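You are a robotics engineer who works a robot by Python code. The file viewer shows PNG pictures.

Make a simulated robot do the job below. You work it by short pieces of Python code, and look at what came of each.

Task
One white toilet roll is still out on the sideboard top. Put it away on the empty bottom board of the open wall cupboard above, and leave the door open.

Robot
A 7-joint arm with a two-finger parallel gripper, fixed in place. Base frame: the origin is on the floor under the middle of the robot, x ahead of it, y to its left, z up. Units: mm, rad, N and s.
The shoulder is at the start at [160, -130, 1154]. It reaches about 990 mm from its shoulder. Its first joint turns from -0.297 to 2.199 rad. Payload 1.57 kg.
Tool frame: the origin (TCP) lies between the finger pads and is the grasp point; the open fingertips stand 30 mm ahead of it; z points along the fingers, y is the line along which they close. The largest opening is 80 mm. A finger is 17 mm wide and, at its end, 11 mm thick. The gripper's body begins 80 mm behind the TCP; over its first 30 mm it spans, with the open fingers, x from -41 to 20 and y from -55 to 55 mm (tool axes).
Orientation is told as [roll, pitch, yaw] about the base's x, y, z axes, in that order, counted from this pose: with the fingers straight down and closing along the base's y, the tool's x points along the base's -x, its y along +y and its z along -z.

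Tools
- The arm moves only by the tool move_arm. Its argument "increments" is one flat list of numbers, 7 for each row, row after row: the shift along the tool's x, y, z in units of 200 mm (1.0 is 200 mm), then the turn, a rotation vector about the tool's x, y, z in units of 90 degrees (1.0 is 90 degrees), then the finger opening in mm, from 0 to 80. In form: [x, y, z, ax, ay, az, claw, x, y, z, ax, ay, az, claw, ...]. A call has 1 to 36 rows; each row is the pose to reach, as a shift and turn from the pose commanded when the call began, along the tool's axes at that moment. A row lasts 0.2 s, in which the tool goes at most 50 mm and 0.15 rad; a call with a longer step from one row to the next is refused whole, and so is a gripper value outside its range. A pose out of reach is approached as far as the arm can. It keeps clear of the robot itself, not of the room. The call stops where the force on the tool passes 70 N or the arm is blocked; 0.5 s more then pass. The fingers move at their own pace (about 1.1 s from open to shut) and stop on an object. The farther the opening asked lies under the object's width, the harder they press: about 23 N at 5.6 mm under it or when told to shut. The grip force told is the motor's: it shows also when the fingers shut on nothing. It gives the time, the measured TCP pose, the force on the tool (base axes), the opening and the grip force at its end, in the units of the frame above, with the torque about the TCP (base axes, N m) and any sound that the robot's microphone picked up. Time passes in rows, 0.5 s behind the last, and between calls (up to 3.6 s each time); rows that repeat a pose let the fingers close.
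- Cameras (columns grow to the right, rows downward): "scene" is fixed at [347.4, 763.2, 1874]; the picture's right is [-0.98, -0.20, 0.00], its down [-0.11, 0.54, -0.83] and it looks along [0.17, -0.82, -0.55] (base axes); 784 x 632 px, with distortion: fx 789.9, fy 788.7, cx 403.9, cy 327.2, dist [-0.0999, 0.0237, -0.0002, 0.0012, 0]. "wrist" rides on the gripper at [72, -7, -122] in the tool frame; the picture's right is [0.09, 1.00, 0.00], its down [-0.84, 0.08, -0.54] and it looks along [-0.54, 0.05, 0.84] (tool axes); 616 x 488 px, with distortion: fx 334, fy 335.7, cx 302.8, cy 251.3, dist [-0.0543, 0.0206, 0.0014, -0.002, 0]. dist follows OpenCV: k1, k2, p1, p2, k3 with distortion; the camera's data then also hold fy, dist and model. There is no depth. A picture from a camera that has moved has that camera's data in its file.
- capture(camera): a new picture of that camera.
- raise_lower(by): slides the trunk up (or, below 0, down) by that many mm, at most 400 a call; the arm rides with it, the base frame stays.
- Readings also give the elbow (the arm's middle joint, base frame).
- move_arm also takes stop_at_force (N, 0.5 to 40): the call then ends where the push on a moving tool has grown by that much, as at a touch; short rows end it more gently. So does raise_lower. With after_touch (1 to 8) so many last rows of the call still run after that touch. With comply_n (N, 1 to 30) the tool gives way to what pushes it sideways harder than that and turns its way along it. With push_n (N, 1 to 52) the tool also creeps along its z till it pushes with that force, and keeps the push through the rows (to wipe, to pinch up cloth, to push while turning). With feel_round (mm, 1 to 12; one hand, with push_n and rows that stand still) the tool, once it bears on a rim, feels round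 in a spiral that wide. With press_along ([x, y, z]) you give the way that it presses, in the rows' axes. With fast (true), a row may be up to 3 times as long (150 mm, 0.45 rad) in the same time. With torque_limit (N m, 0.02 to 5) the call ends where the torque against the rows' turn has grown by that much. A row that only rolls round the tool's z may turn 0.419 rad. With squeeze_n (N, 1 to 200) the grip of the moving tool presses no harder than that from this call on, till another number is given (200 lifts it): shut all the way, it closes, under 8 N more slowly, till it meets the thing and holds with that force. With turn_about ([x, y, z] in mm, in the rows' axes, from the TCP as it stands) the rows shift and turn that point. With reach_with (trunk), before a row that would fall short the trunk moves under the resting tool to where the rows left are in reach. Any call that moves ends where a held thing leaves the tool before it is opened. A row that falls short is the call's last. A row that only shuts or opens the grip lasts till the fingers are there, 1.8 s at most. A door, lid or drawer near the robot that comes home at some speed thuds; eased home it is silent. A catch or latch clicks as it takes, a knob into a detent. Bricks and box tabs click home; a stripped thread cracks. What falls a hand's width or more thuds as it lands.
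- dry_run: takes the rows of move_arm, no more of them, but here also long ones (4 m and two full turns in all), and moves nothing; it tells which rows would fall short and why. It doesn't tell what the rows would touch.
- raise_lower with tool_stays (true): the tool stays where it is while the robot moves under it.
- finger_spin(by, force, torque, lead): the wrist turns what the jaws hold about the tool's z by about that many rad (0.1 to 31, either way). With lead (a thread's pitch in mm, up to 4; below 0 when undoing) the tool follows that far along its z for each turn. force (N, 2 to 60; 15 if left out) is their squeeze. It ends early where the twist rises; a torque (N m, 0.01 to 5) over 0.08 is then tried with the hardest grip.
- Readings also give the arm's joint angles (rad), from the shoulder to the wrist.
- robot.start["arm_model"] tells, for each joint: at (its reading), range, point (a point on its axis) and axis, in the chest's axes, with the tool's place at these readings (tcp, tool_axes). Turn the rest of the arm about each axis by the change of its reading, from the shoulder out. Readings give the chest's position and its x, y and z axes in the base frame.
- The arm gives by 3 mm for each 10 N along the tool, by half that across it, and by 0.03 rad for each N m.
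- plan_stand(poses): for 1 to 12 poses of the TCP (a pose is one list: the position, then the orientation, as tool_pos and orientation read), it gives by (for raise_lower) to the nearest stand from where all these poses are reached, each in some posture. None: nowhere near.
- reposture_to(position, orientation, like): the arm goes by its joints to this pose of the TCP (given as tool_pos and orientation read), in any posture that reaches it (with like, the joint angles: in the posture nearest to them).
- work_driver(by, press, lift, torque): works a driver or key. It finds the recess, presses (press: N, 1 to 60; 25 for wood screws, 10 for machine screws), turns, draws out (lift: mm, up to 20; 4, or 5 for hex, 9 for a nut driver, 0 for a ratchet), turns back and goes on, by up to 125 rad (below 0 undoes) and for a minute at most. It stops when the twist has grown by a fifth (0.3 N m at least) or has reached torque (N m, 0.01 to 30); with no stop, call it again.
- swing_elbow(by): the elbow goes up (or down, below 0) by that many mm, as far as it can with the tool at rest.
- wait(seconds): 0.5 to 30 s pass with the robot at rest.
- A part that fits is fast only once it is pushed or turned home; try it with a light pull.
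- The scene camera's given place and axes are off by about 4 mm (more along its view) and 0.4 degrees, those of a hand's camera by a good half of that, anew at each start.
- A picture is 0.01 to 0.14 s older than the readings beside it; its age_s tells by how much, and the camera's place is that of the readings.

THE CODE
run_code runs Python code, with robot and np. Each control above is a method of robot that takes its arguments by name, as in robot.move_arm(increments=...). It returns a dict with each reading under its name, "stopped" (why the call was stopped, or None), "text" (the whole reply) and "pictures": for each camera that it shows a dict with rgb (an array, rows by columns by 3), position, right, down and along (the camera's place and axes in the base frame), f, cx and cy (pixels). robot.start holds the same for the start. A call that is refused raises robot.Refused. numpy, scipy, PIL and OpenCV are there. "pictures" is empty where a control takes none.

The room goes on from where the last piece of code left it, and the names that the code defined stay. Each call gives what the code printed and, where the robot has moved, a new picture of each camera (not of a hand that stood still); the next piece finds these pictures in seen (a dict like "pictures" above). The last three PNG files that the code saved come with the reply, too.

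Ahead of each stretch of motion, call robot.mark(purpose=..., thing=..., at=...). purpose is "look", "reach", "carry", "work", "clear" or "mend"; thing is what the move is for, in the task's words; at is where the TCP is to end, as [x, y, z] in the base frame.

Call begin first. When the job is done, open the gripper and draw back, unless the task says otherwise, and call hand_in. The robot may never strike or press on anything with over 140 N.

Request:
begin()

```text
The code runs in /workdir/runs/start0.
clock: 0.0
tool_pos: [433.4, -21.0, 1504.7]
orientation: [0.0, 0.001, 0.002]
contact_force: [0.3, 0.3, 0.0]
wrist_torque: [-0.03, 0.03, -0.01]
width: 80.0
grasp_force: 0.1
joint angles: [0.15, -0.166, 0.405, 1.326, 0.072, 1.967, 0.276]
elbow: [131.1, -107.6, 1557.0]
trunk travel left (down, up): [-729.0, 61.0]
chest position: [160.6, 0.9, 1155.0]
chest axes: [[1.0, 0.0, -0.0003], [0.0, 1.0, -0.0003], [0.0003, 0.0003, 1.0]]
at 0 s; pictures: scene, wrist
```

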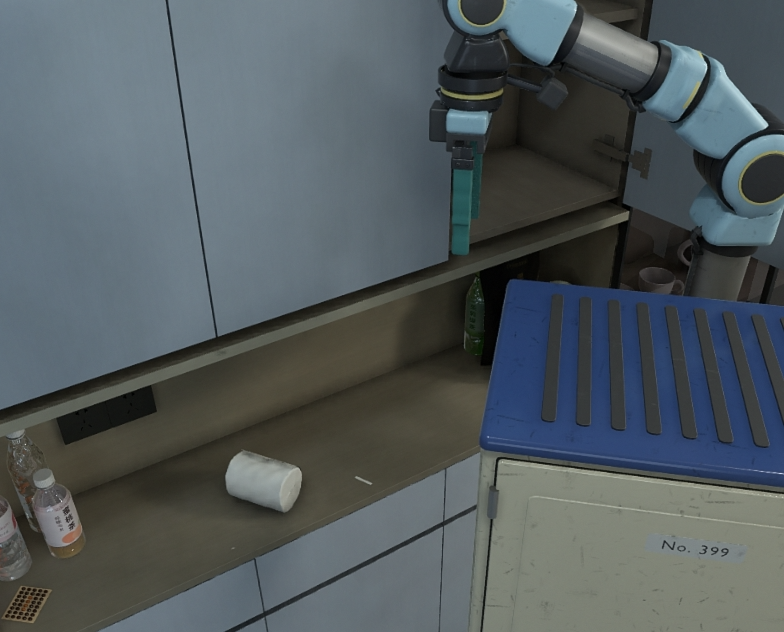

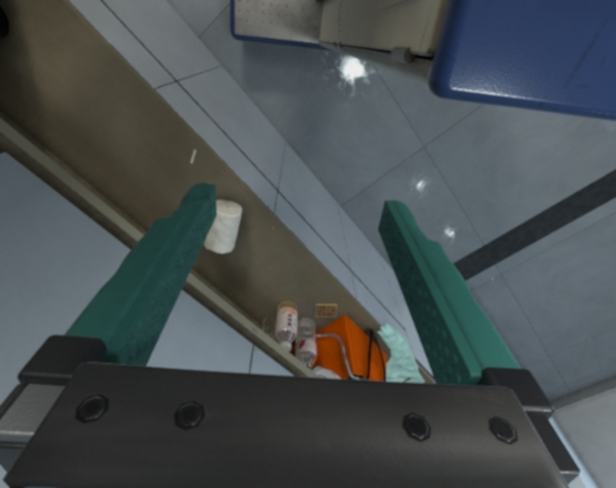

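```python
import numpy as np, cv2
from PIL import Image
s=robot.start
for k,v in s.items():
    if k!='pictures': print(k, v)
for c,p in s['pictures'].items():
    print(c,{k:v for k,v in p.items() if k!='rgb'})
    Image.fromarray(p['rgb']).resize((p['rgb'].shape[1]*2,p['rgb'].shape[0]*2),Image.LANCZOS).save(c+'0.png')
```

```text
stopped None
text clock: 0.0
tool_pos: [433.4, -21.0, 1504.7]
orientation: [0.0, 0.001, 0.002]
contact_force: [0.3, 0.3, 0.0]
wrist_torque: [-0.03, 0.03, -0.01]
width: 80.0
grasp_force: 0.1
joint angles: [0.15, -0.166, 0.405, 1.326, 0.072, 1.967, 0.276]
elbow: [131.1, -107.6, 1557.0]
trunk travel left (down, up): [-729.0, 61.0]
chest position: [160.6, 0.9, 1155.0]
chest axes: [[1.0, 0.0, -0.0003], [0.0, 1.0, -0.0003], [0.0003, 0.0003, 1.0]]
clock 0.0
tool_pos [433.4, -21.0, 1504.7]
orientation [0.0, 0.001, 0.002]
contact_force [0.3, 0.3, 0.0]
wrist_torque [-0.03, 0.03, -0.01]
width 80.0
grasp_force 0.1
joint angles [0.15, -0.166, 0.405, 1.326, 0.072, 1.967, 0.276]
elbow [131.1, -107.6, 1557.0]
trunk travel left (down, up) [-729.0, 61.0]
chest position [160.6, 0.9, 1155.0]
chest axes [[1.0, 0.0, -0.0003], [0.0, 1.0, -0.0003], [0.0003, 0.0003, 1.0]]
arm_model {'at': [0.15062, -0.16598, 0.40474, 1.32697, 0.07069, 1.96681, 0.27594], 'range': [[-0.2618, 2.16421], [-0.31416, 2.70526], [-2.56563, 2.56563], [0.03491, 2.56563], [-2.86234, 2.86234], [-2.00713, 2.00713], [-3.00197, 3.00197]], 'point': [[-0.3, -130.3, -99.6], [-0.3, -130.3, 0.4], [-20.1, -127.4, 119.6], [-28.9, -110.6, 403.6], [57.3, -83.3, 483.6], [272.9, -22.1, 577.4], [272.9, -22.1, 507.4]], 'axis': [[0.0003, 0.0003, -1.0], [0.1501, 0.9887, 0.0003], [-0.1636, 0.0245, 0.9862], [-0.246, 0.9671, -0.0649], [0.8876, 0.2516, 0.3859], [-0.2729, 0.9621, 0.0003], [0.0001, 0.0003, -1.0]], 'slides':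 [False, False, False, False, False, False, False], 'tcp': [272.9, -22.1, 352.4], 'tool_axes': [[-1.0, -0.0004, -0.0001], [-0.0004, 1.0, 0.0003], [0.0001, 0.0003, -1.0]]}
scene {'position': array([ 347.4,  763.2, 1874. ]), 'right': array([-0.9795, -0.2013,  0.    ]), 'down': array([-0.1112,  0.541 , -0.8336]), 'along': array([ 0.1678, -0.8166, -0.5523]), 'f': 789.9, 'cx': 403.9, 'cy': 327.2, 'fy': 788.7, 'dist': array([-0.0999,  0.0237, -0.0002,  0.0012,  0.    ]), 'model': 'radial', 'age_s': 0.044}
wrist {'position': array([ 362.3,  -28.4, 1627.3]), 'right': array([-9.280e-02,  9.957e-01,  1.000e-04]), 'down': array([0.8363, 0.0779, 0.5429]), 'along': array([ 0.5405,  0.0505, -0.8399]), 'f': 334.0, 'cx': 302.8, 'cy': 251.3, 'fy': 335.7, 'dist': array([-0.0543,  0.0206,  0.0014, -0.002 ,  0.    ]), 'model': 'radial', 'age_s': 0.031}
at 0 s; pictures: scene0.png, wrist0.png
```

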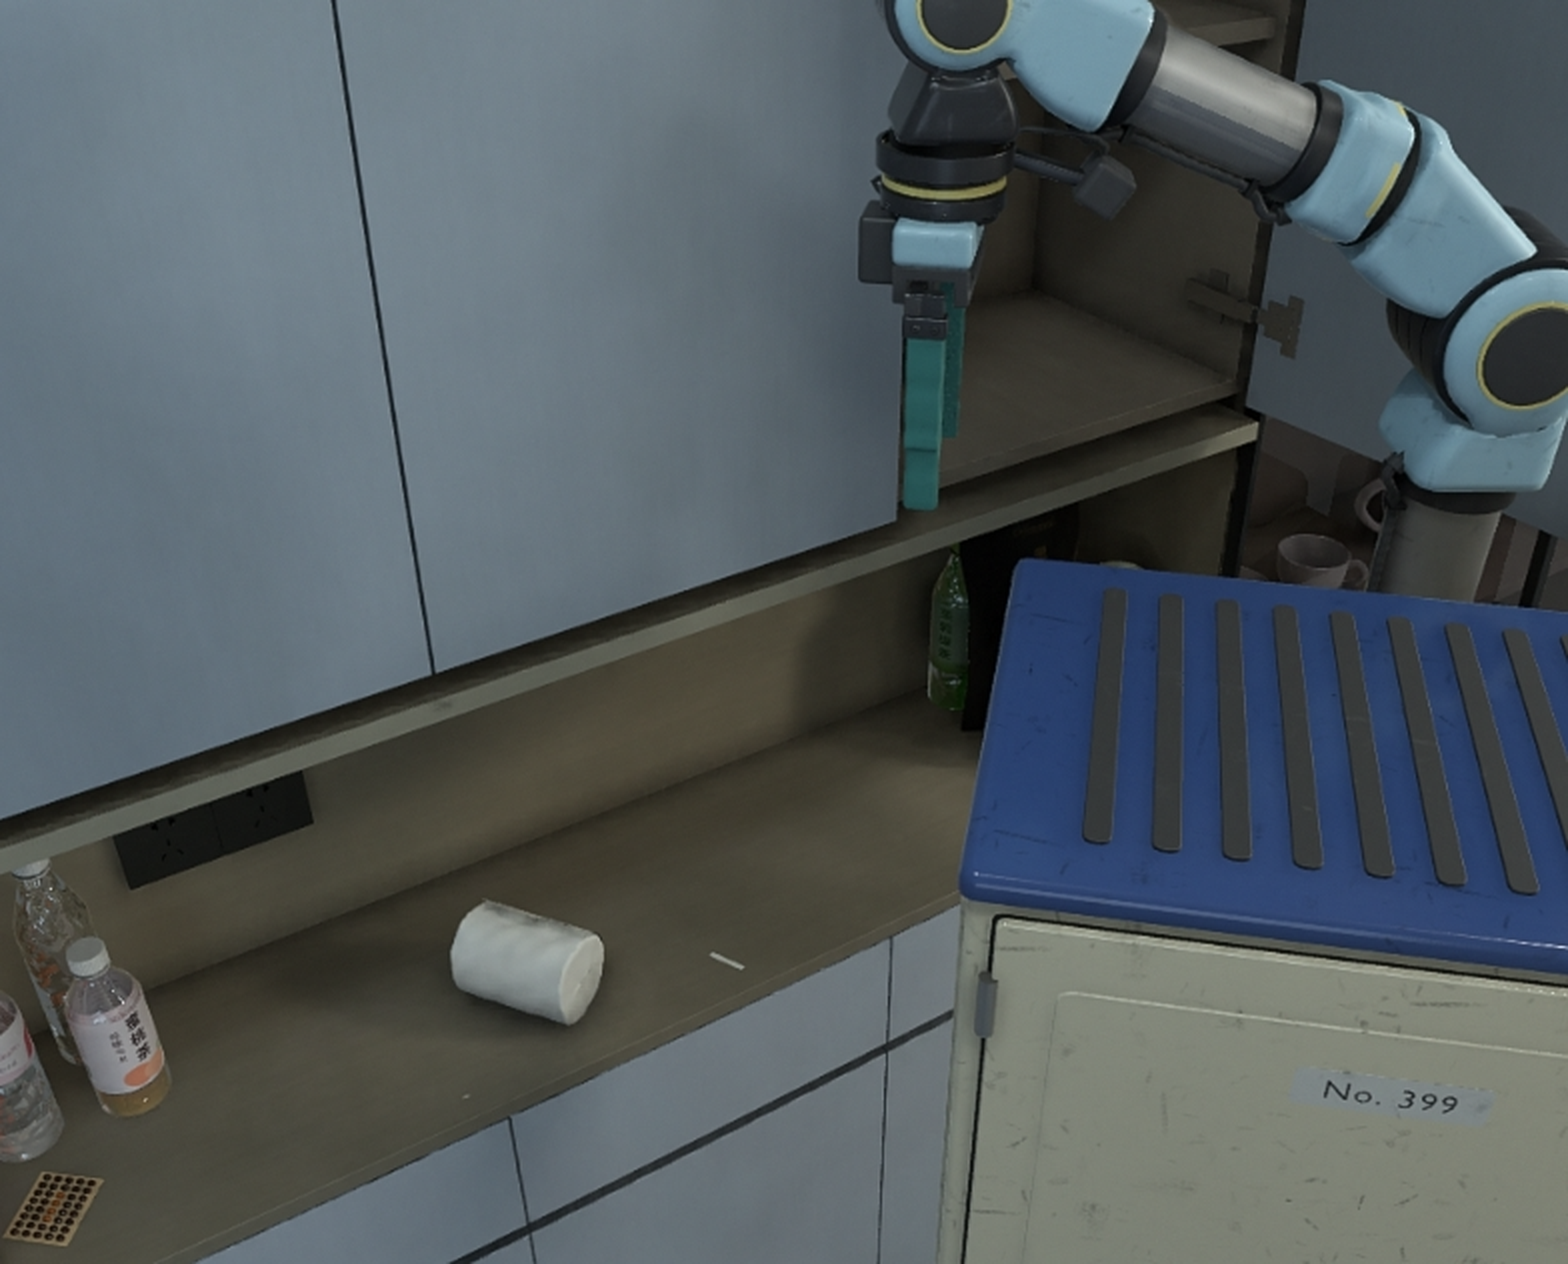

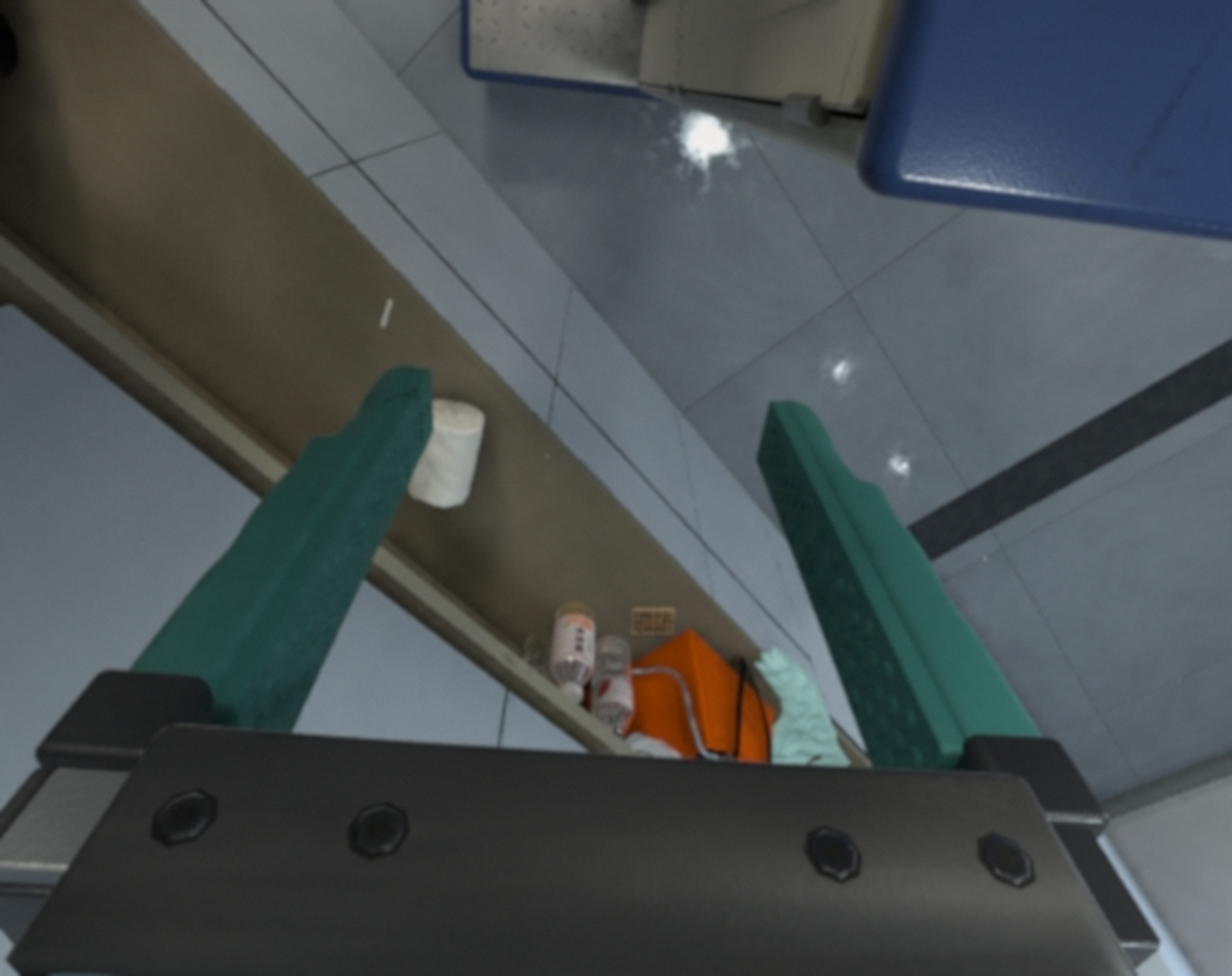

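```python
S0=s['pictures']['scene']; W0=s['pictures']['wrist']
def KK(p): return np.array([[p['f'],0,p['cx']],[0,p.get('fy',p['f']),p['cy']],[0,0,1.]])
def RR(p): return np.array([p['right'],p['down'],p['along']]).T
def ray(p,uv):
    n=cv2.undistortPointsIter(np.array([[uv]],float),KK(p),np.array(p['dist'],float),None,None,(cv2.TERM_CRITERIA_COUNT|cv2.TERM_CRITERIA_EPS,100,1e-9))[0,0]
    d=RR(p)@np.array([n[0],n[1],1.]); return np.array(p['position'],float), d/np.linalg.norm(d)
def proj(p,X):
    X=np.atleast_2d(np.array(X,float)); Xc=(X-p['position'])@RR(p)
    uv,_=cv2.projectPoints(Xc,np.zeros(3),np.zeros(3),KK(p),np.array(p['dist'],float)); return uv[:,0]
def tri(*obs):
    A=np.zeros((3,3));b=np.zeros(3);rs=[]
    for p,uv in obs:
        o,d=ray(p,uv);M=np.eye(3)-np.outer(d,d);A+=M;b+=M@o;rs.append((o,M))
    X=np.linalg.solve(A,b); return X,[round(float(np.linalg.norm(M@(X-o))),1) for o,M in rs]
def onz(p,uv,z):
    o,d=ray(p,uv); return o+d*(z-o[2])/d[2]
def onplane(p,uv,P,n):
    o,d=ray(p,uv); return o+d*((np.array(P)-o)@n)/(d@n)
def crop(p,x0,y0,x1,y1,k,name,gain=1.0,grid=True):
    im=np.clip(p['rgb'][y0:y1,x0:x1].astype(float)*gain,0,255).astype(np.uint8)
    im=cv2.resize(im,None,fx=k,fy=k,interpolation=cv2.INTER_CUBIC)
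    if grid:
        st=10 if (x1-x0)<150 else 20 if (x1-x0)<320 else 50
        for x in range((x0//st+1)*st,x1,st):
            X=int((x-x0+.5)*k); cv2.line(im,(X,0),(X,8),(255,255,0),1); cv2.putText(im,str(x),(X-12,20),0,0.38,(255,255,0),1)
        for y in range((y0//st+1)*st,y1,st):
            Y=int((y-y0+.5)*k); cv2.line(im,(0,Y),(8,Y),(255,255,0),1); cv2.putText(im,str(y),(10,Y+4),0,0.38,(255,255,0),1)
    Image.fromarray(im).save(name); return im
crop(S0,210,430,390,620,6,'a.png',1.2)
crop(W0,140,70,300,270,6,'b.png',1.3)
crop(S0,430,0,700,290,4,'c.png',1.8)
```

```text
at 0 s; pictures: a.png, b.png, c.png
```

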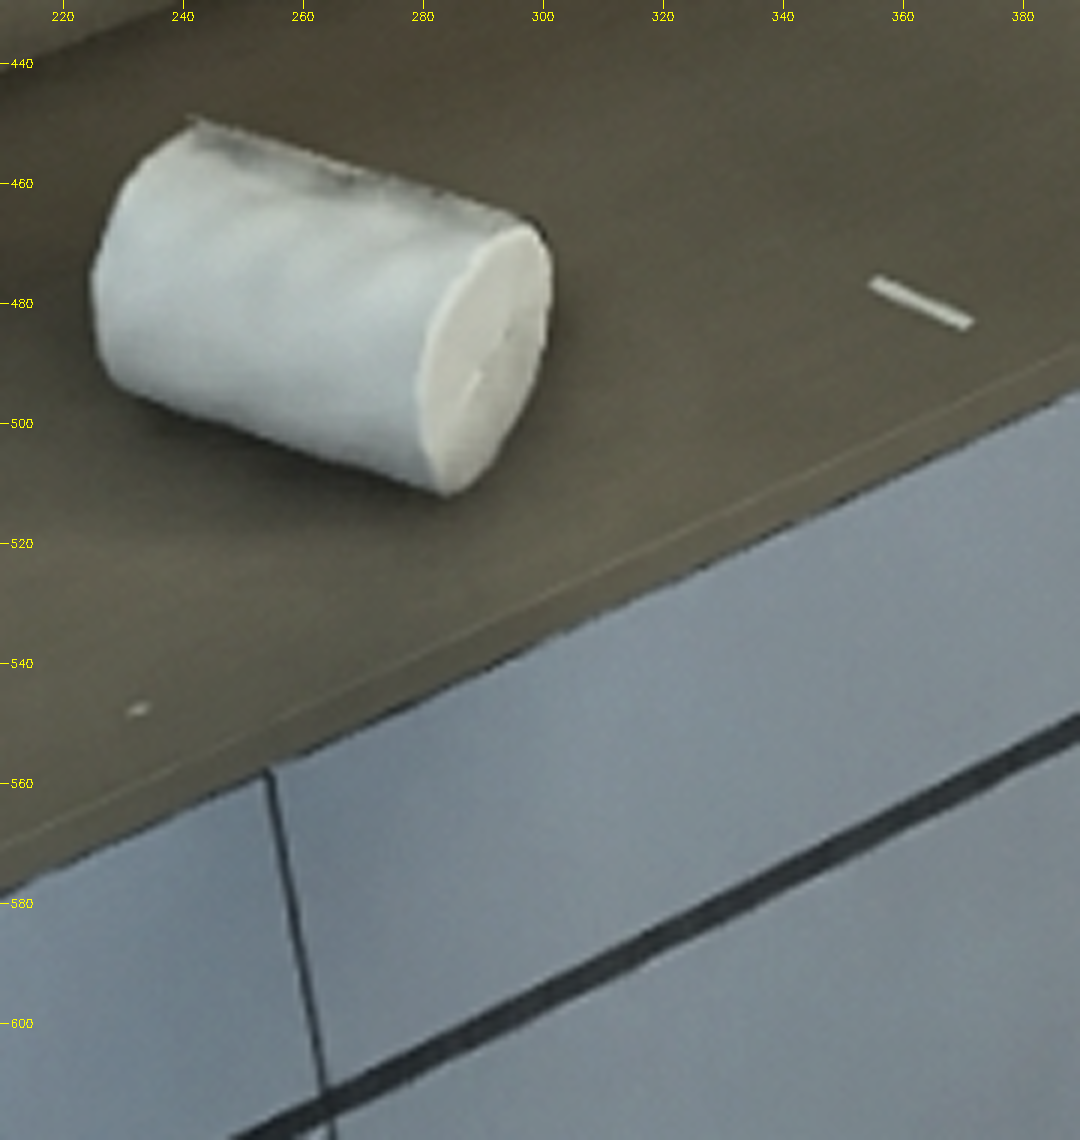

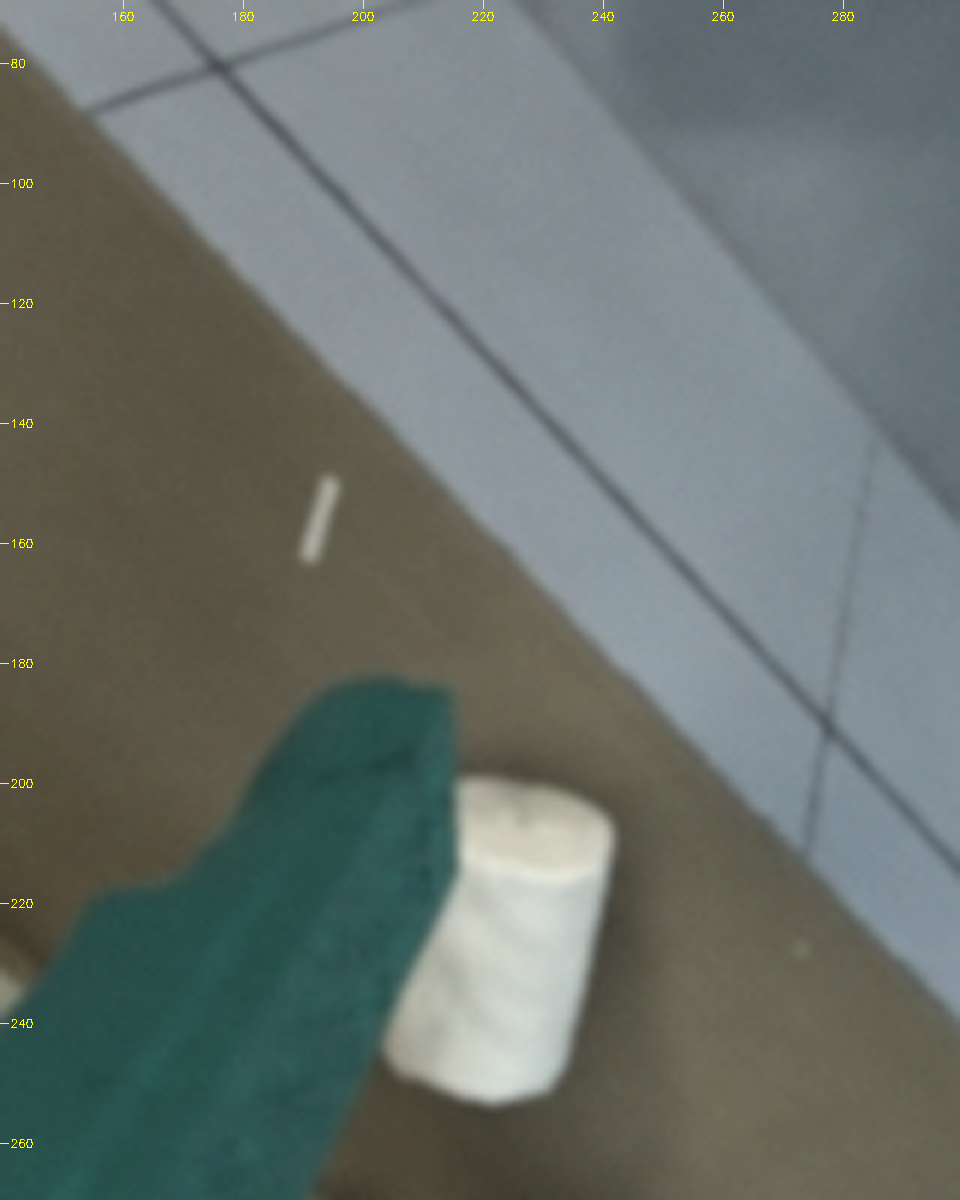

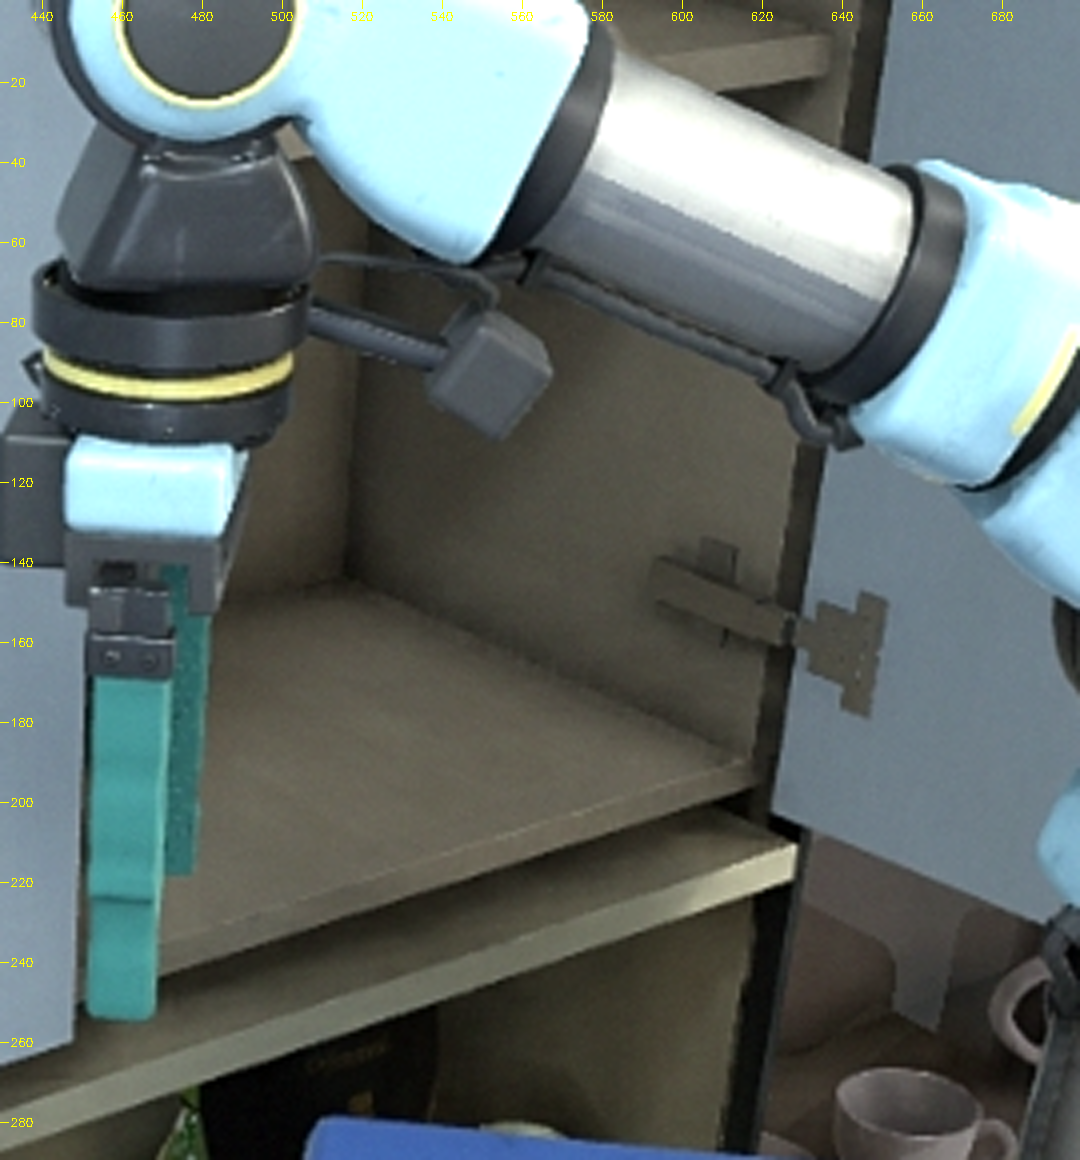

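```python
pairs={'stick a':((355,476.5),(191,162.5)),'stick b':((371,483.5),(194.7,149.3)),'speck':((232.5,547.8),(273,227.5)),
'cross1':((264.3,613.5),(277.7,190.3)),'cross2':((443.5,523),(176,80.7)),
'roll end':((290.5,489.3),(226.5,207.7)),
'card':((27,604),(326,310)),
'doorcorner':((448,260),(5,152)),
}
for k,(a,b) in pairs.items():
    X,e=tri((S0,a),(W0,b)); print(k,X.round(1),e)
crop(W0,0,90,140,270,6,'a.png',1.8)
crop(W0,170,250,350,400,6,'b.png',1.5)
crop(S0,0,230,480,632,2,'c.png',1.5)
```

```text
stick a [ 653.9 -282.2  812.9] [3.3, 3.3]
stick b [ 619.8 -270.3  813. ] [3.3, 3.3]
speck [819.  -69.5 811.8] [2.1, 2.1]
cross1 [780.1 -69.2 639.8] [2.0, 2.0]
cross2 [ 491.1 -358.1  640.4] [3.3, 3.3]
roll end [ 749.6 -188.6  851.9] [1.6, 1.6]
card [1107.6  117.8  811.7] [0.1, 0.1]
doorcorner [ 501.9 -357.4 1255.6] [3.0, 3.0]
at 0 s; pictures: a.png, b.png, c.png
```

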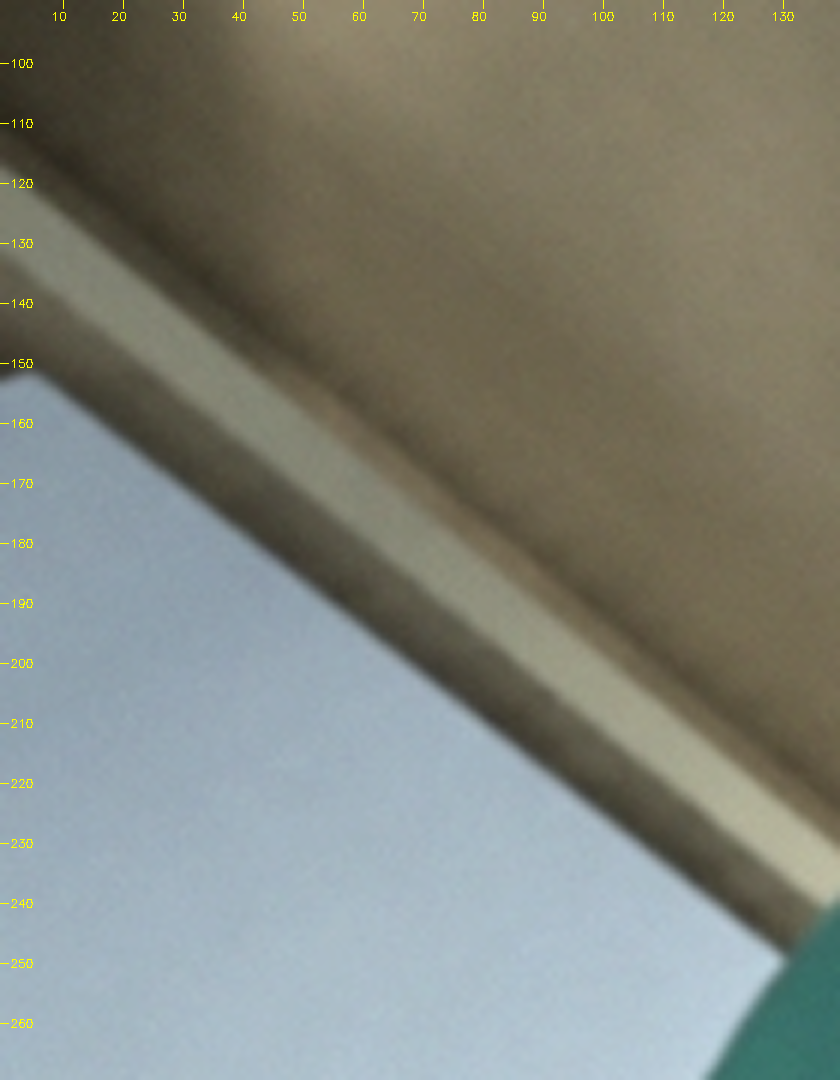

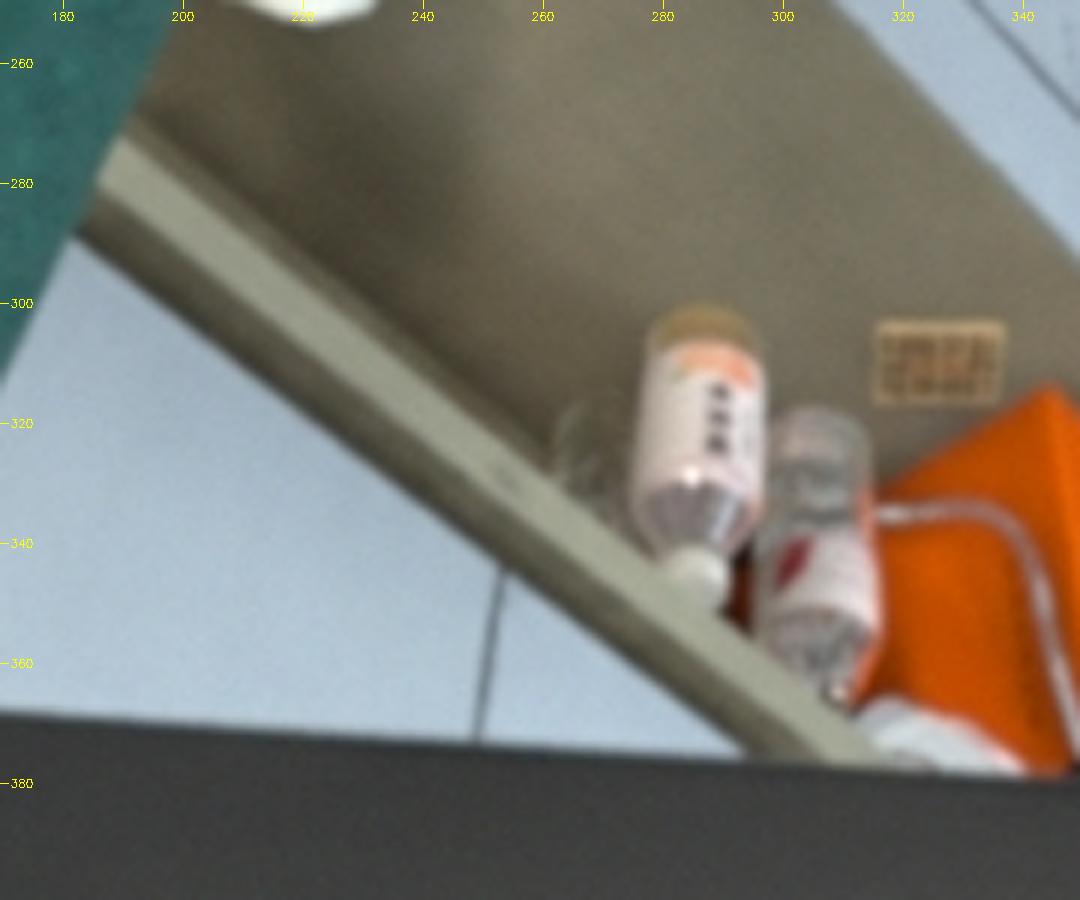

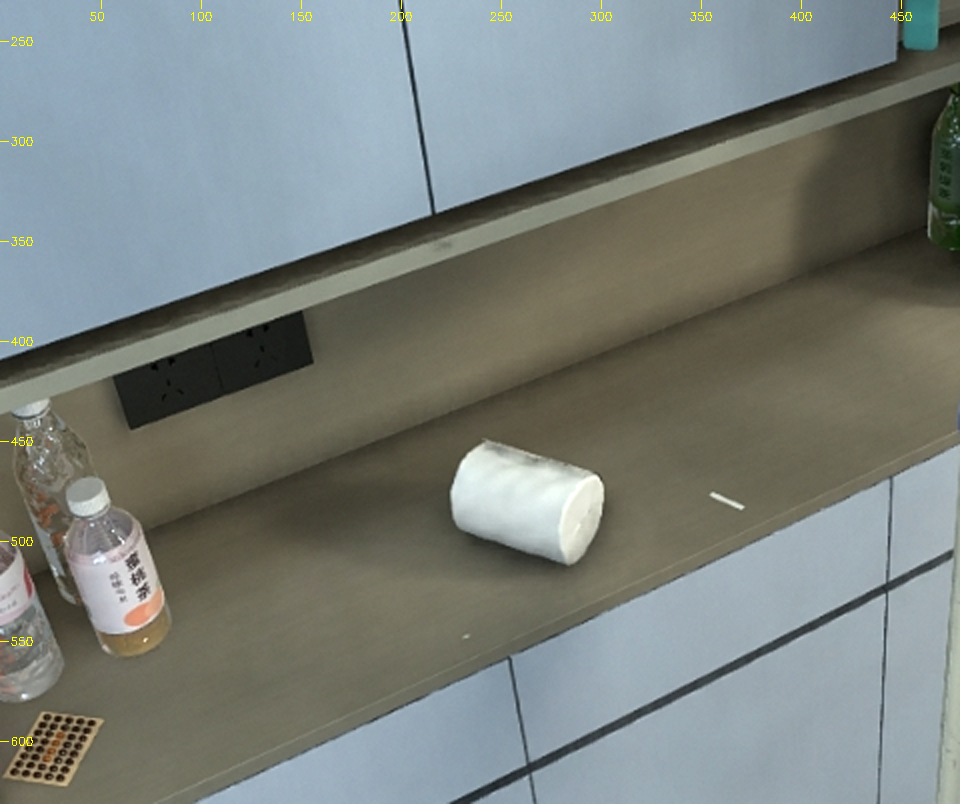

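```python
U=np.array([1,1,0])/2**.5; N=np.array([1,-1,0])/2**.5; Z=np.array([0,0,1.])
def F(X): return np.array([X@U,X@N,X[2]]).round(1)
def B(u,n,z): return u*U+n*N+z*Z
for k,(a,b) in {**pairs,'door gap':((216.5,336.5),(253.5,344)),'smudge':((221,352),(253.5,329))}.items():
    X,e=tri((S0,a),(W0,b)); print(k,F(X),e)
for n0 in (604,):
  for k,uv in {'ledge right top':(628,211),'ledge right bottom':(627,220),'door corner':(448,260)}.items():
    print(k,F(onplane(S0,uv,N*n0,N)))
for n0 in (620,625,630):
  for k,uv in {'board right top':(618,189.5),'board right bot':(617,196.5),'board left top':(470,235.5),'board left bot':(470,243),'shelf2 top':(637,8),'shelf2 bot':(636,18),'side front':(624,150)}.items():
    print(n0,k,F(onplane(S0,uv,N*n0,N)))
for z in (1265,1275): print('back corner',F(onz(S0,(516,144),z)))
print('back wall',F(onz(S0,(300,407),812)),F(onz(S0,(100,485),812)))
print('front edge',F(onz(S0,(300,529),812)))
# open door bottom edge
for uv in [(623,203),(690,229),(784,269)]: print('door',F(onz(S0,uv,1255)),onz(S0,uv,1255).round())
# roll silhouettes
g=S0['rgb'].astype(float).mean(2)
m=np.zeros_like(g,np.uint8); m[440:520,215:310]=(g[440:520,215:310]>105)
cs,_=cv2.findContours(m,cv2.RETR_EXTERNAL,cv2.CHAIN_APPROX_NONE); cS=max(cs,key=len)[:,0].astype(float)
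cW=np.array([(217,199),(225,199.7),(234,201),(240,205),(242,209),(240.5,217),(238,230),(235,244),(231,251.5),(222,253.7),(212,251),(205,247.5)],float)
from scipy.optimize import least_squares
def cylpts(q,zt=None):
    x,y,z,a,r,L=q; ax=np.array([np.cos(a),np.sin(a),0]); sd=np.cross(Z,ax); t=np.linspace(0,2*np.pi,72,endpoint=False)
    ring=r*(np.outer(np.cos(t),sd)+np.outer(np.sin(t),Z)); c=np.array([x,y,z])
    return np.vstack([c+ax*L/2+ring,c-ax*L/2+ring])
def sil(p,q,c):
    h=cv2.convexHull(proj(p,cylpts(q)).astype(np.float32)); return [cv2.pointPolygonTest(h,(float(a),float(b)),True) for a,b in c]
def res(q): return np.r_[np.array(sil(S0,q,cS))-0.5,3*np.array(sil(W0,q,cW))]
r=least_squares(res,[800,-200,850,-0.2,35,100],diff_step=1e-3,x_scale=[1,1,1,.01,1,1],loss='soft_l1')
q0=r.x; print(q0.round(3),np.std(r.fun),F(q0[:3]))
for p,nm,box in ((S0,'a.png',(210,430,320,530)),(W0,'b.png',(180,180,270,270))):
    im=crop(p,*box,8,nm,1.1)
    for a,b in proj(p,cylpts(q0)): cv2.circle(im,(int((a-box[0]+.5)*8),int((b-box[1]+.5)*8)),2,(255,0,0),-1)
    Image.fromarray(im).save(nm)
```

```text
stick a [262.8 661.9 812.9] [3.3, 3.3]
stick b [247.1 629.4 813. ] [3.3, 3.3]
speck [530.  628.3 811.8] [2.1, 2.1]
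cross1 [502.6 600.6 639.8] [2.0, 2.0]
cross2 [ 94.1 600.5 640.4] [3.3, 3.3]
roll end [396.7 663.4 851.9] [1.6, 1.6]
card [866.5 699.9 811.7] [0.1, 0.1]
doorcorner [ 102.2  607.6 1255.6] [3.0, 3.0]
door gap [ 505.6  603.1 1259. ] [1.2, 1.2]
smudge [ 501.7  604.7 1229.3] [2.1, 2.1]
ledge right top [-313.7  604.  1240.4]
ledge right bottom [-315.   604.  1221.3]
door corner [ 108.2  604.  1260.7]
620 board right top [-294.8  620.  1282.9]
620 board right bot [-295.   620.  1268.7]
620 board left top [  52.5  620.  1282.7]
620 board left bot [  51.7  620.  1268.6]
620 shelf2 top [-275.5  620.  1611.9]
620 shelf2 bot [-276.4  620.  1595.7]
620 side front [-294.8  620.  1360.6]
625 board right top [-300.7  625.  1279.7]
625 board right bot [-300.9  625.  1265.4]
625 board left top [  48.5  625.  1279.5]
625 board left bot [  47.7  625.  1265.3]
625 shelf2 top [-281.3  625.  1610.5]
625 shelf2 bot [-282.2  625.  1594.2]
625 side front [-300.7  625.  1357.8]
630 board right top [-306.6  630.  1276.5]
630 board right bot [-306.8  630.  1262. ]
630 board left top [  44.5  630.  1276.3]
630 board left bot [  43.7  630.  1262. ]
630 shelf2 top [-287.1  630.  1609. ]
630 shelf2 bot [-288.   630.  1592.6]
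630 side front [-306.6  630.  1355. ]
back corner [-320.9  942.2 1265. ]
back corner [-302.8  921.9 1275. ]
back wall [255.5 909.7 812. ] [684.1 908.5 812. ]
front edge [412.5 605.6 812. ]
door [-306.9  613.3 1255. ] [ 217. -651. 1255.]
door [-327.2  470.7 1255. ] [ 101. -564. 1255.]
door [-343.2  288.1 1255. ] [ -39. -446. 1255.]
[ 8.04618e+02 -1.97721e+02  8.57012e+02 -1.64000e-01  3.84830e+01
  1.14668e+02] 1.4472001284302085 [429.1 708.8 857. ]
at 0 s; pictures: a.png, b.png
```

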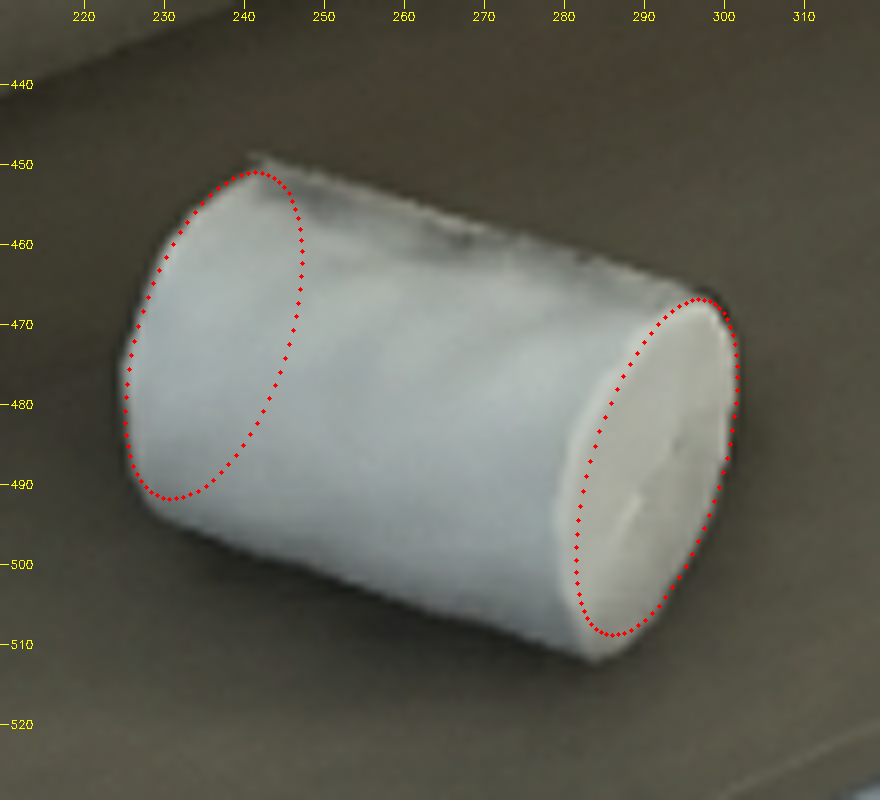

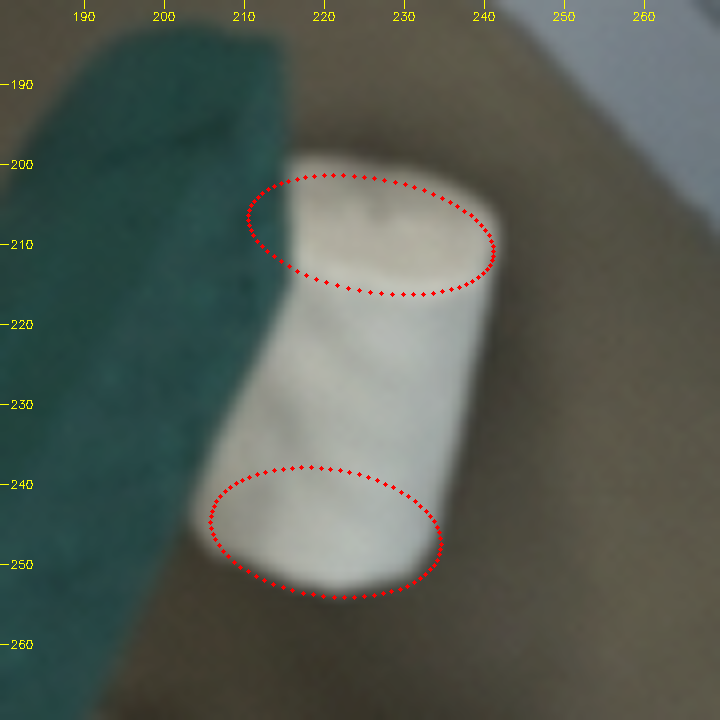

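```python
def avg(cam,n=6):
    ps=[robot.capture(camera=cam)['pictures'][cam] for _ in range(n)]
    p=dict(ps[0]); p['rgb']=np.mean([q['rgb'].astype(float) for q in ps],0); return p
SA=avg('scene',4); WA=avg('wrist',4)
def crop2(p,x0,y0,x1,y1,k,name,lo,hi):
    q=dict(p); q['rgb']=(p['rgb'].astype(float)-lo)*255/(hi-lo); return crop(q,x0,y0,x1,y1,k,name)
crop2(SA,218,440,310,520,12,'a.png',40,200)
crop2(WA,195,190,255,262,14,'b.png',40,200)
```

```text
at 0 s; pictures: a.png, b.png
```

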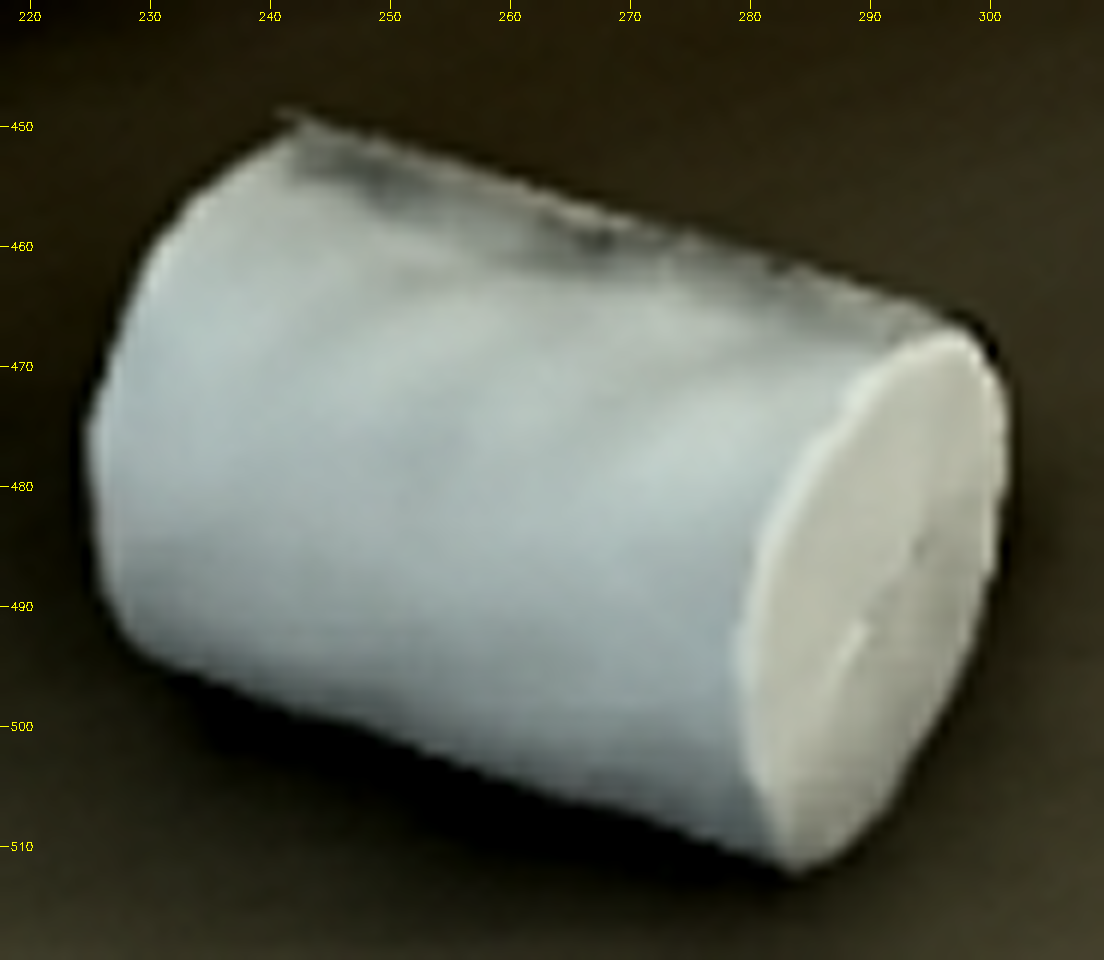

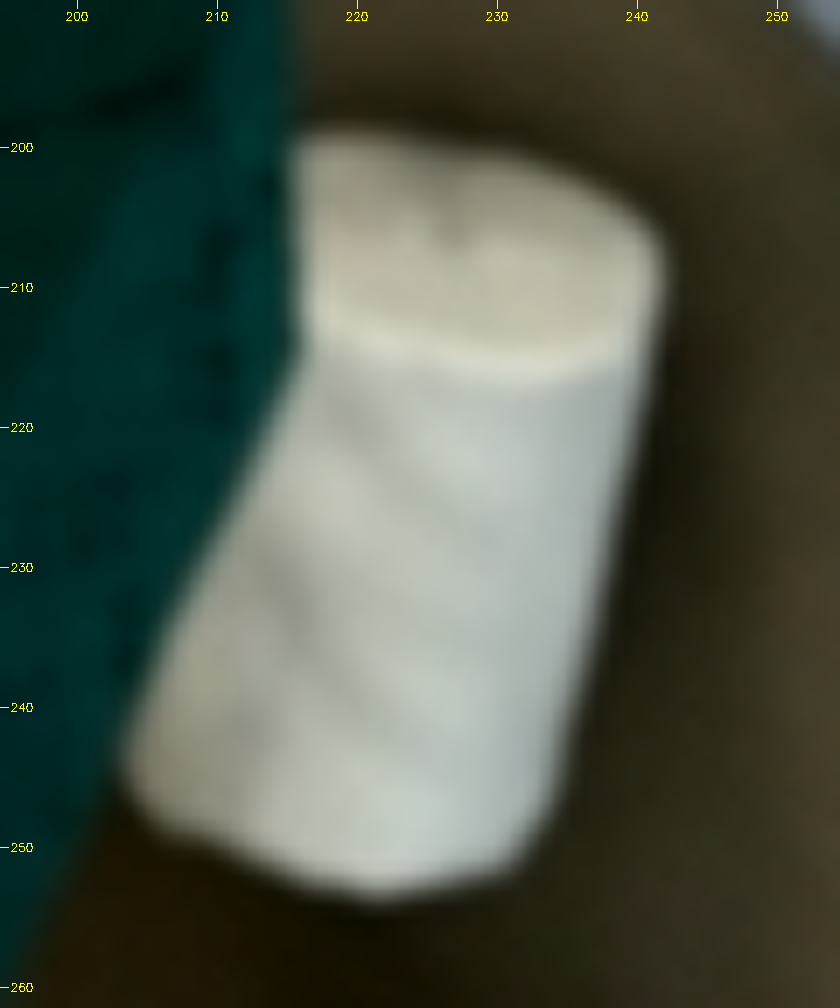

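```python
def cp(pts,x0,y0,k): return np.array([(x/k+x0-.5,y/k+y0-.5) for x,y in pts])
eS=cp([(955,329),(985,355),(1006,400),(1008,460),(997,560),(975,640),(935,725),(885,815),(835,862),(795,876),(775,850),(750,770),(735,670),(745,590),(762,510),(805,440),(860,375),(910,343)],218,440,12)
eW=cp([(295,135),(350,130),(430,140),(510,150),(580,178),(640,215),(665,255),(660,305),(625,360),(560,383),(480,380),(400,365),(320,335)],195,190,14)
# axis direction from silhouettes
for p,a,b,z in ((S0,*cp([(150,660),(780,873)],218,440,12),825),(S0,*cp([(310,122),(940,315)],218,440,12),875),(W0,*cp([(660,320),(558,780)],195,190,14),845)):
    A,Bb=onz(p,a,z),onz(p,b,z); d=Bb-A; d*=np.sign(d[0]); print(np.arctan2(d[1],d[0]),np.linalg.norm(d))
img=np.full((800,1600,3),255,np.uint8)
for j,a in enumerate((-0.13,-0.2)):
    ax=np.array([np.cos(a),np.sin(a),0]); sd=np.cross(Z,ax); P=np.array([749.6,-188.6,851.9])
    for p,e,col in ((S0,eS,(255,0,0)),(W0,eW,(0,0,255))):
        X=np.array([onplane(p,uv,P,ax) for uv in e]); y=(X-P)@sd; z=X[:,2]
        print(a,y.min().round(1),y.max().round(1),z.min().round(1),z.max().round(1))
        if p is S0: print([(t,round(float(np.ptp(y*np.cos(np.radians(t))+z*np.sin(np.radians(t)))),1)) for t in range(-90,90,15)])
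        cv2.polylines(img,[np.c_[400+800*j-y*7,400-(z-852)*7].astype(np.int32)],p is S0,col,2)
    cv2.circle(img,(400+800*j,400),280,(0,200,0),1)
Image.fromarray(img).save('a.png')
```

```text
-0.19347125270853316 110.84944392434964
-0.18644031897773386 111.52324749829405
-0.19819840962082952 104.41194801637917
-0.13 -43.1 44.5 813.9 901.6
[(-90, 87.7), (-75, 83.8), (-60, 81.4), (-45, 83.4), (-30, 83.6), (-15, 84.4), (0, 87.7), (15, 93.1), (30, 96.0), (45, 98.6), (60, 98.8), (75, 93.1)]
-0.13 -36.3 39.2 800.7 892.7
-0.2 -38.4 40.1 813.0 899.6
[(-90, 86.6), (-75, 84.5), (-60, 83.6), (-45, 84.3), (-30, 81.4), (-15, 78.6), (0, 78.5), (15, 81.7), (30, 84.8), (45, 88.7), (60, 89.9), (75, 87.0)]
-0.2 -35.5 38.9 800.4 892.7
at 0 s; pictures: a.png
```

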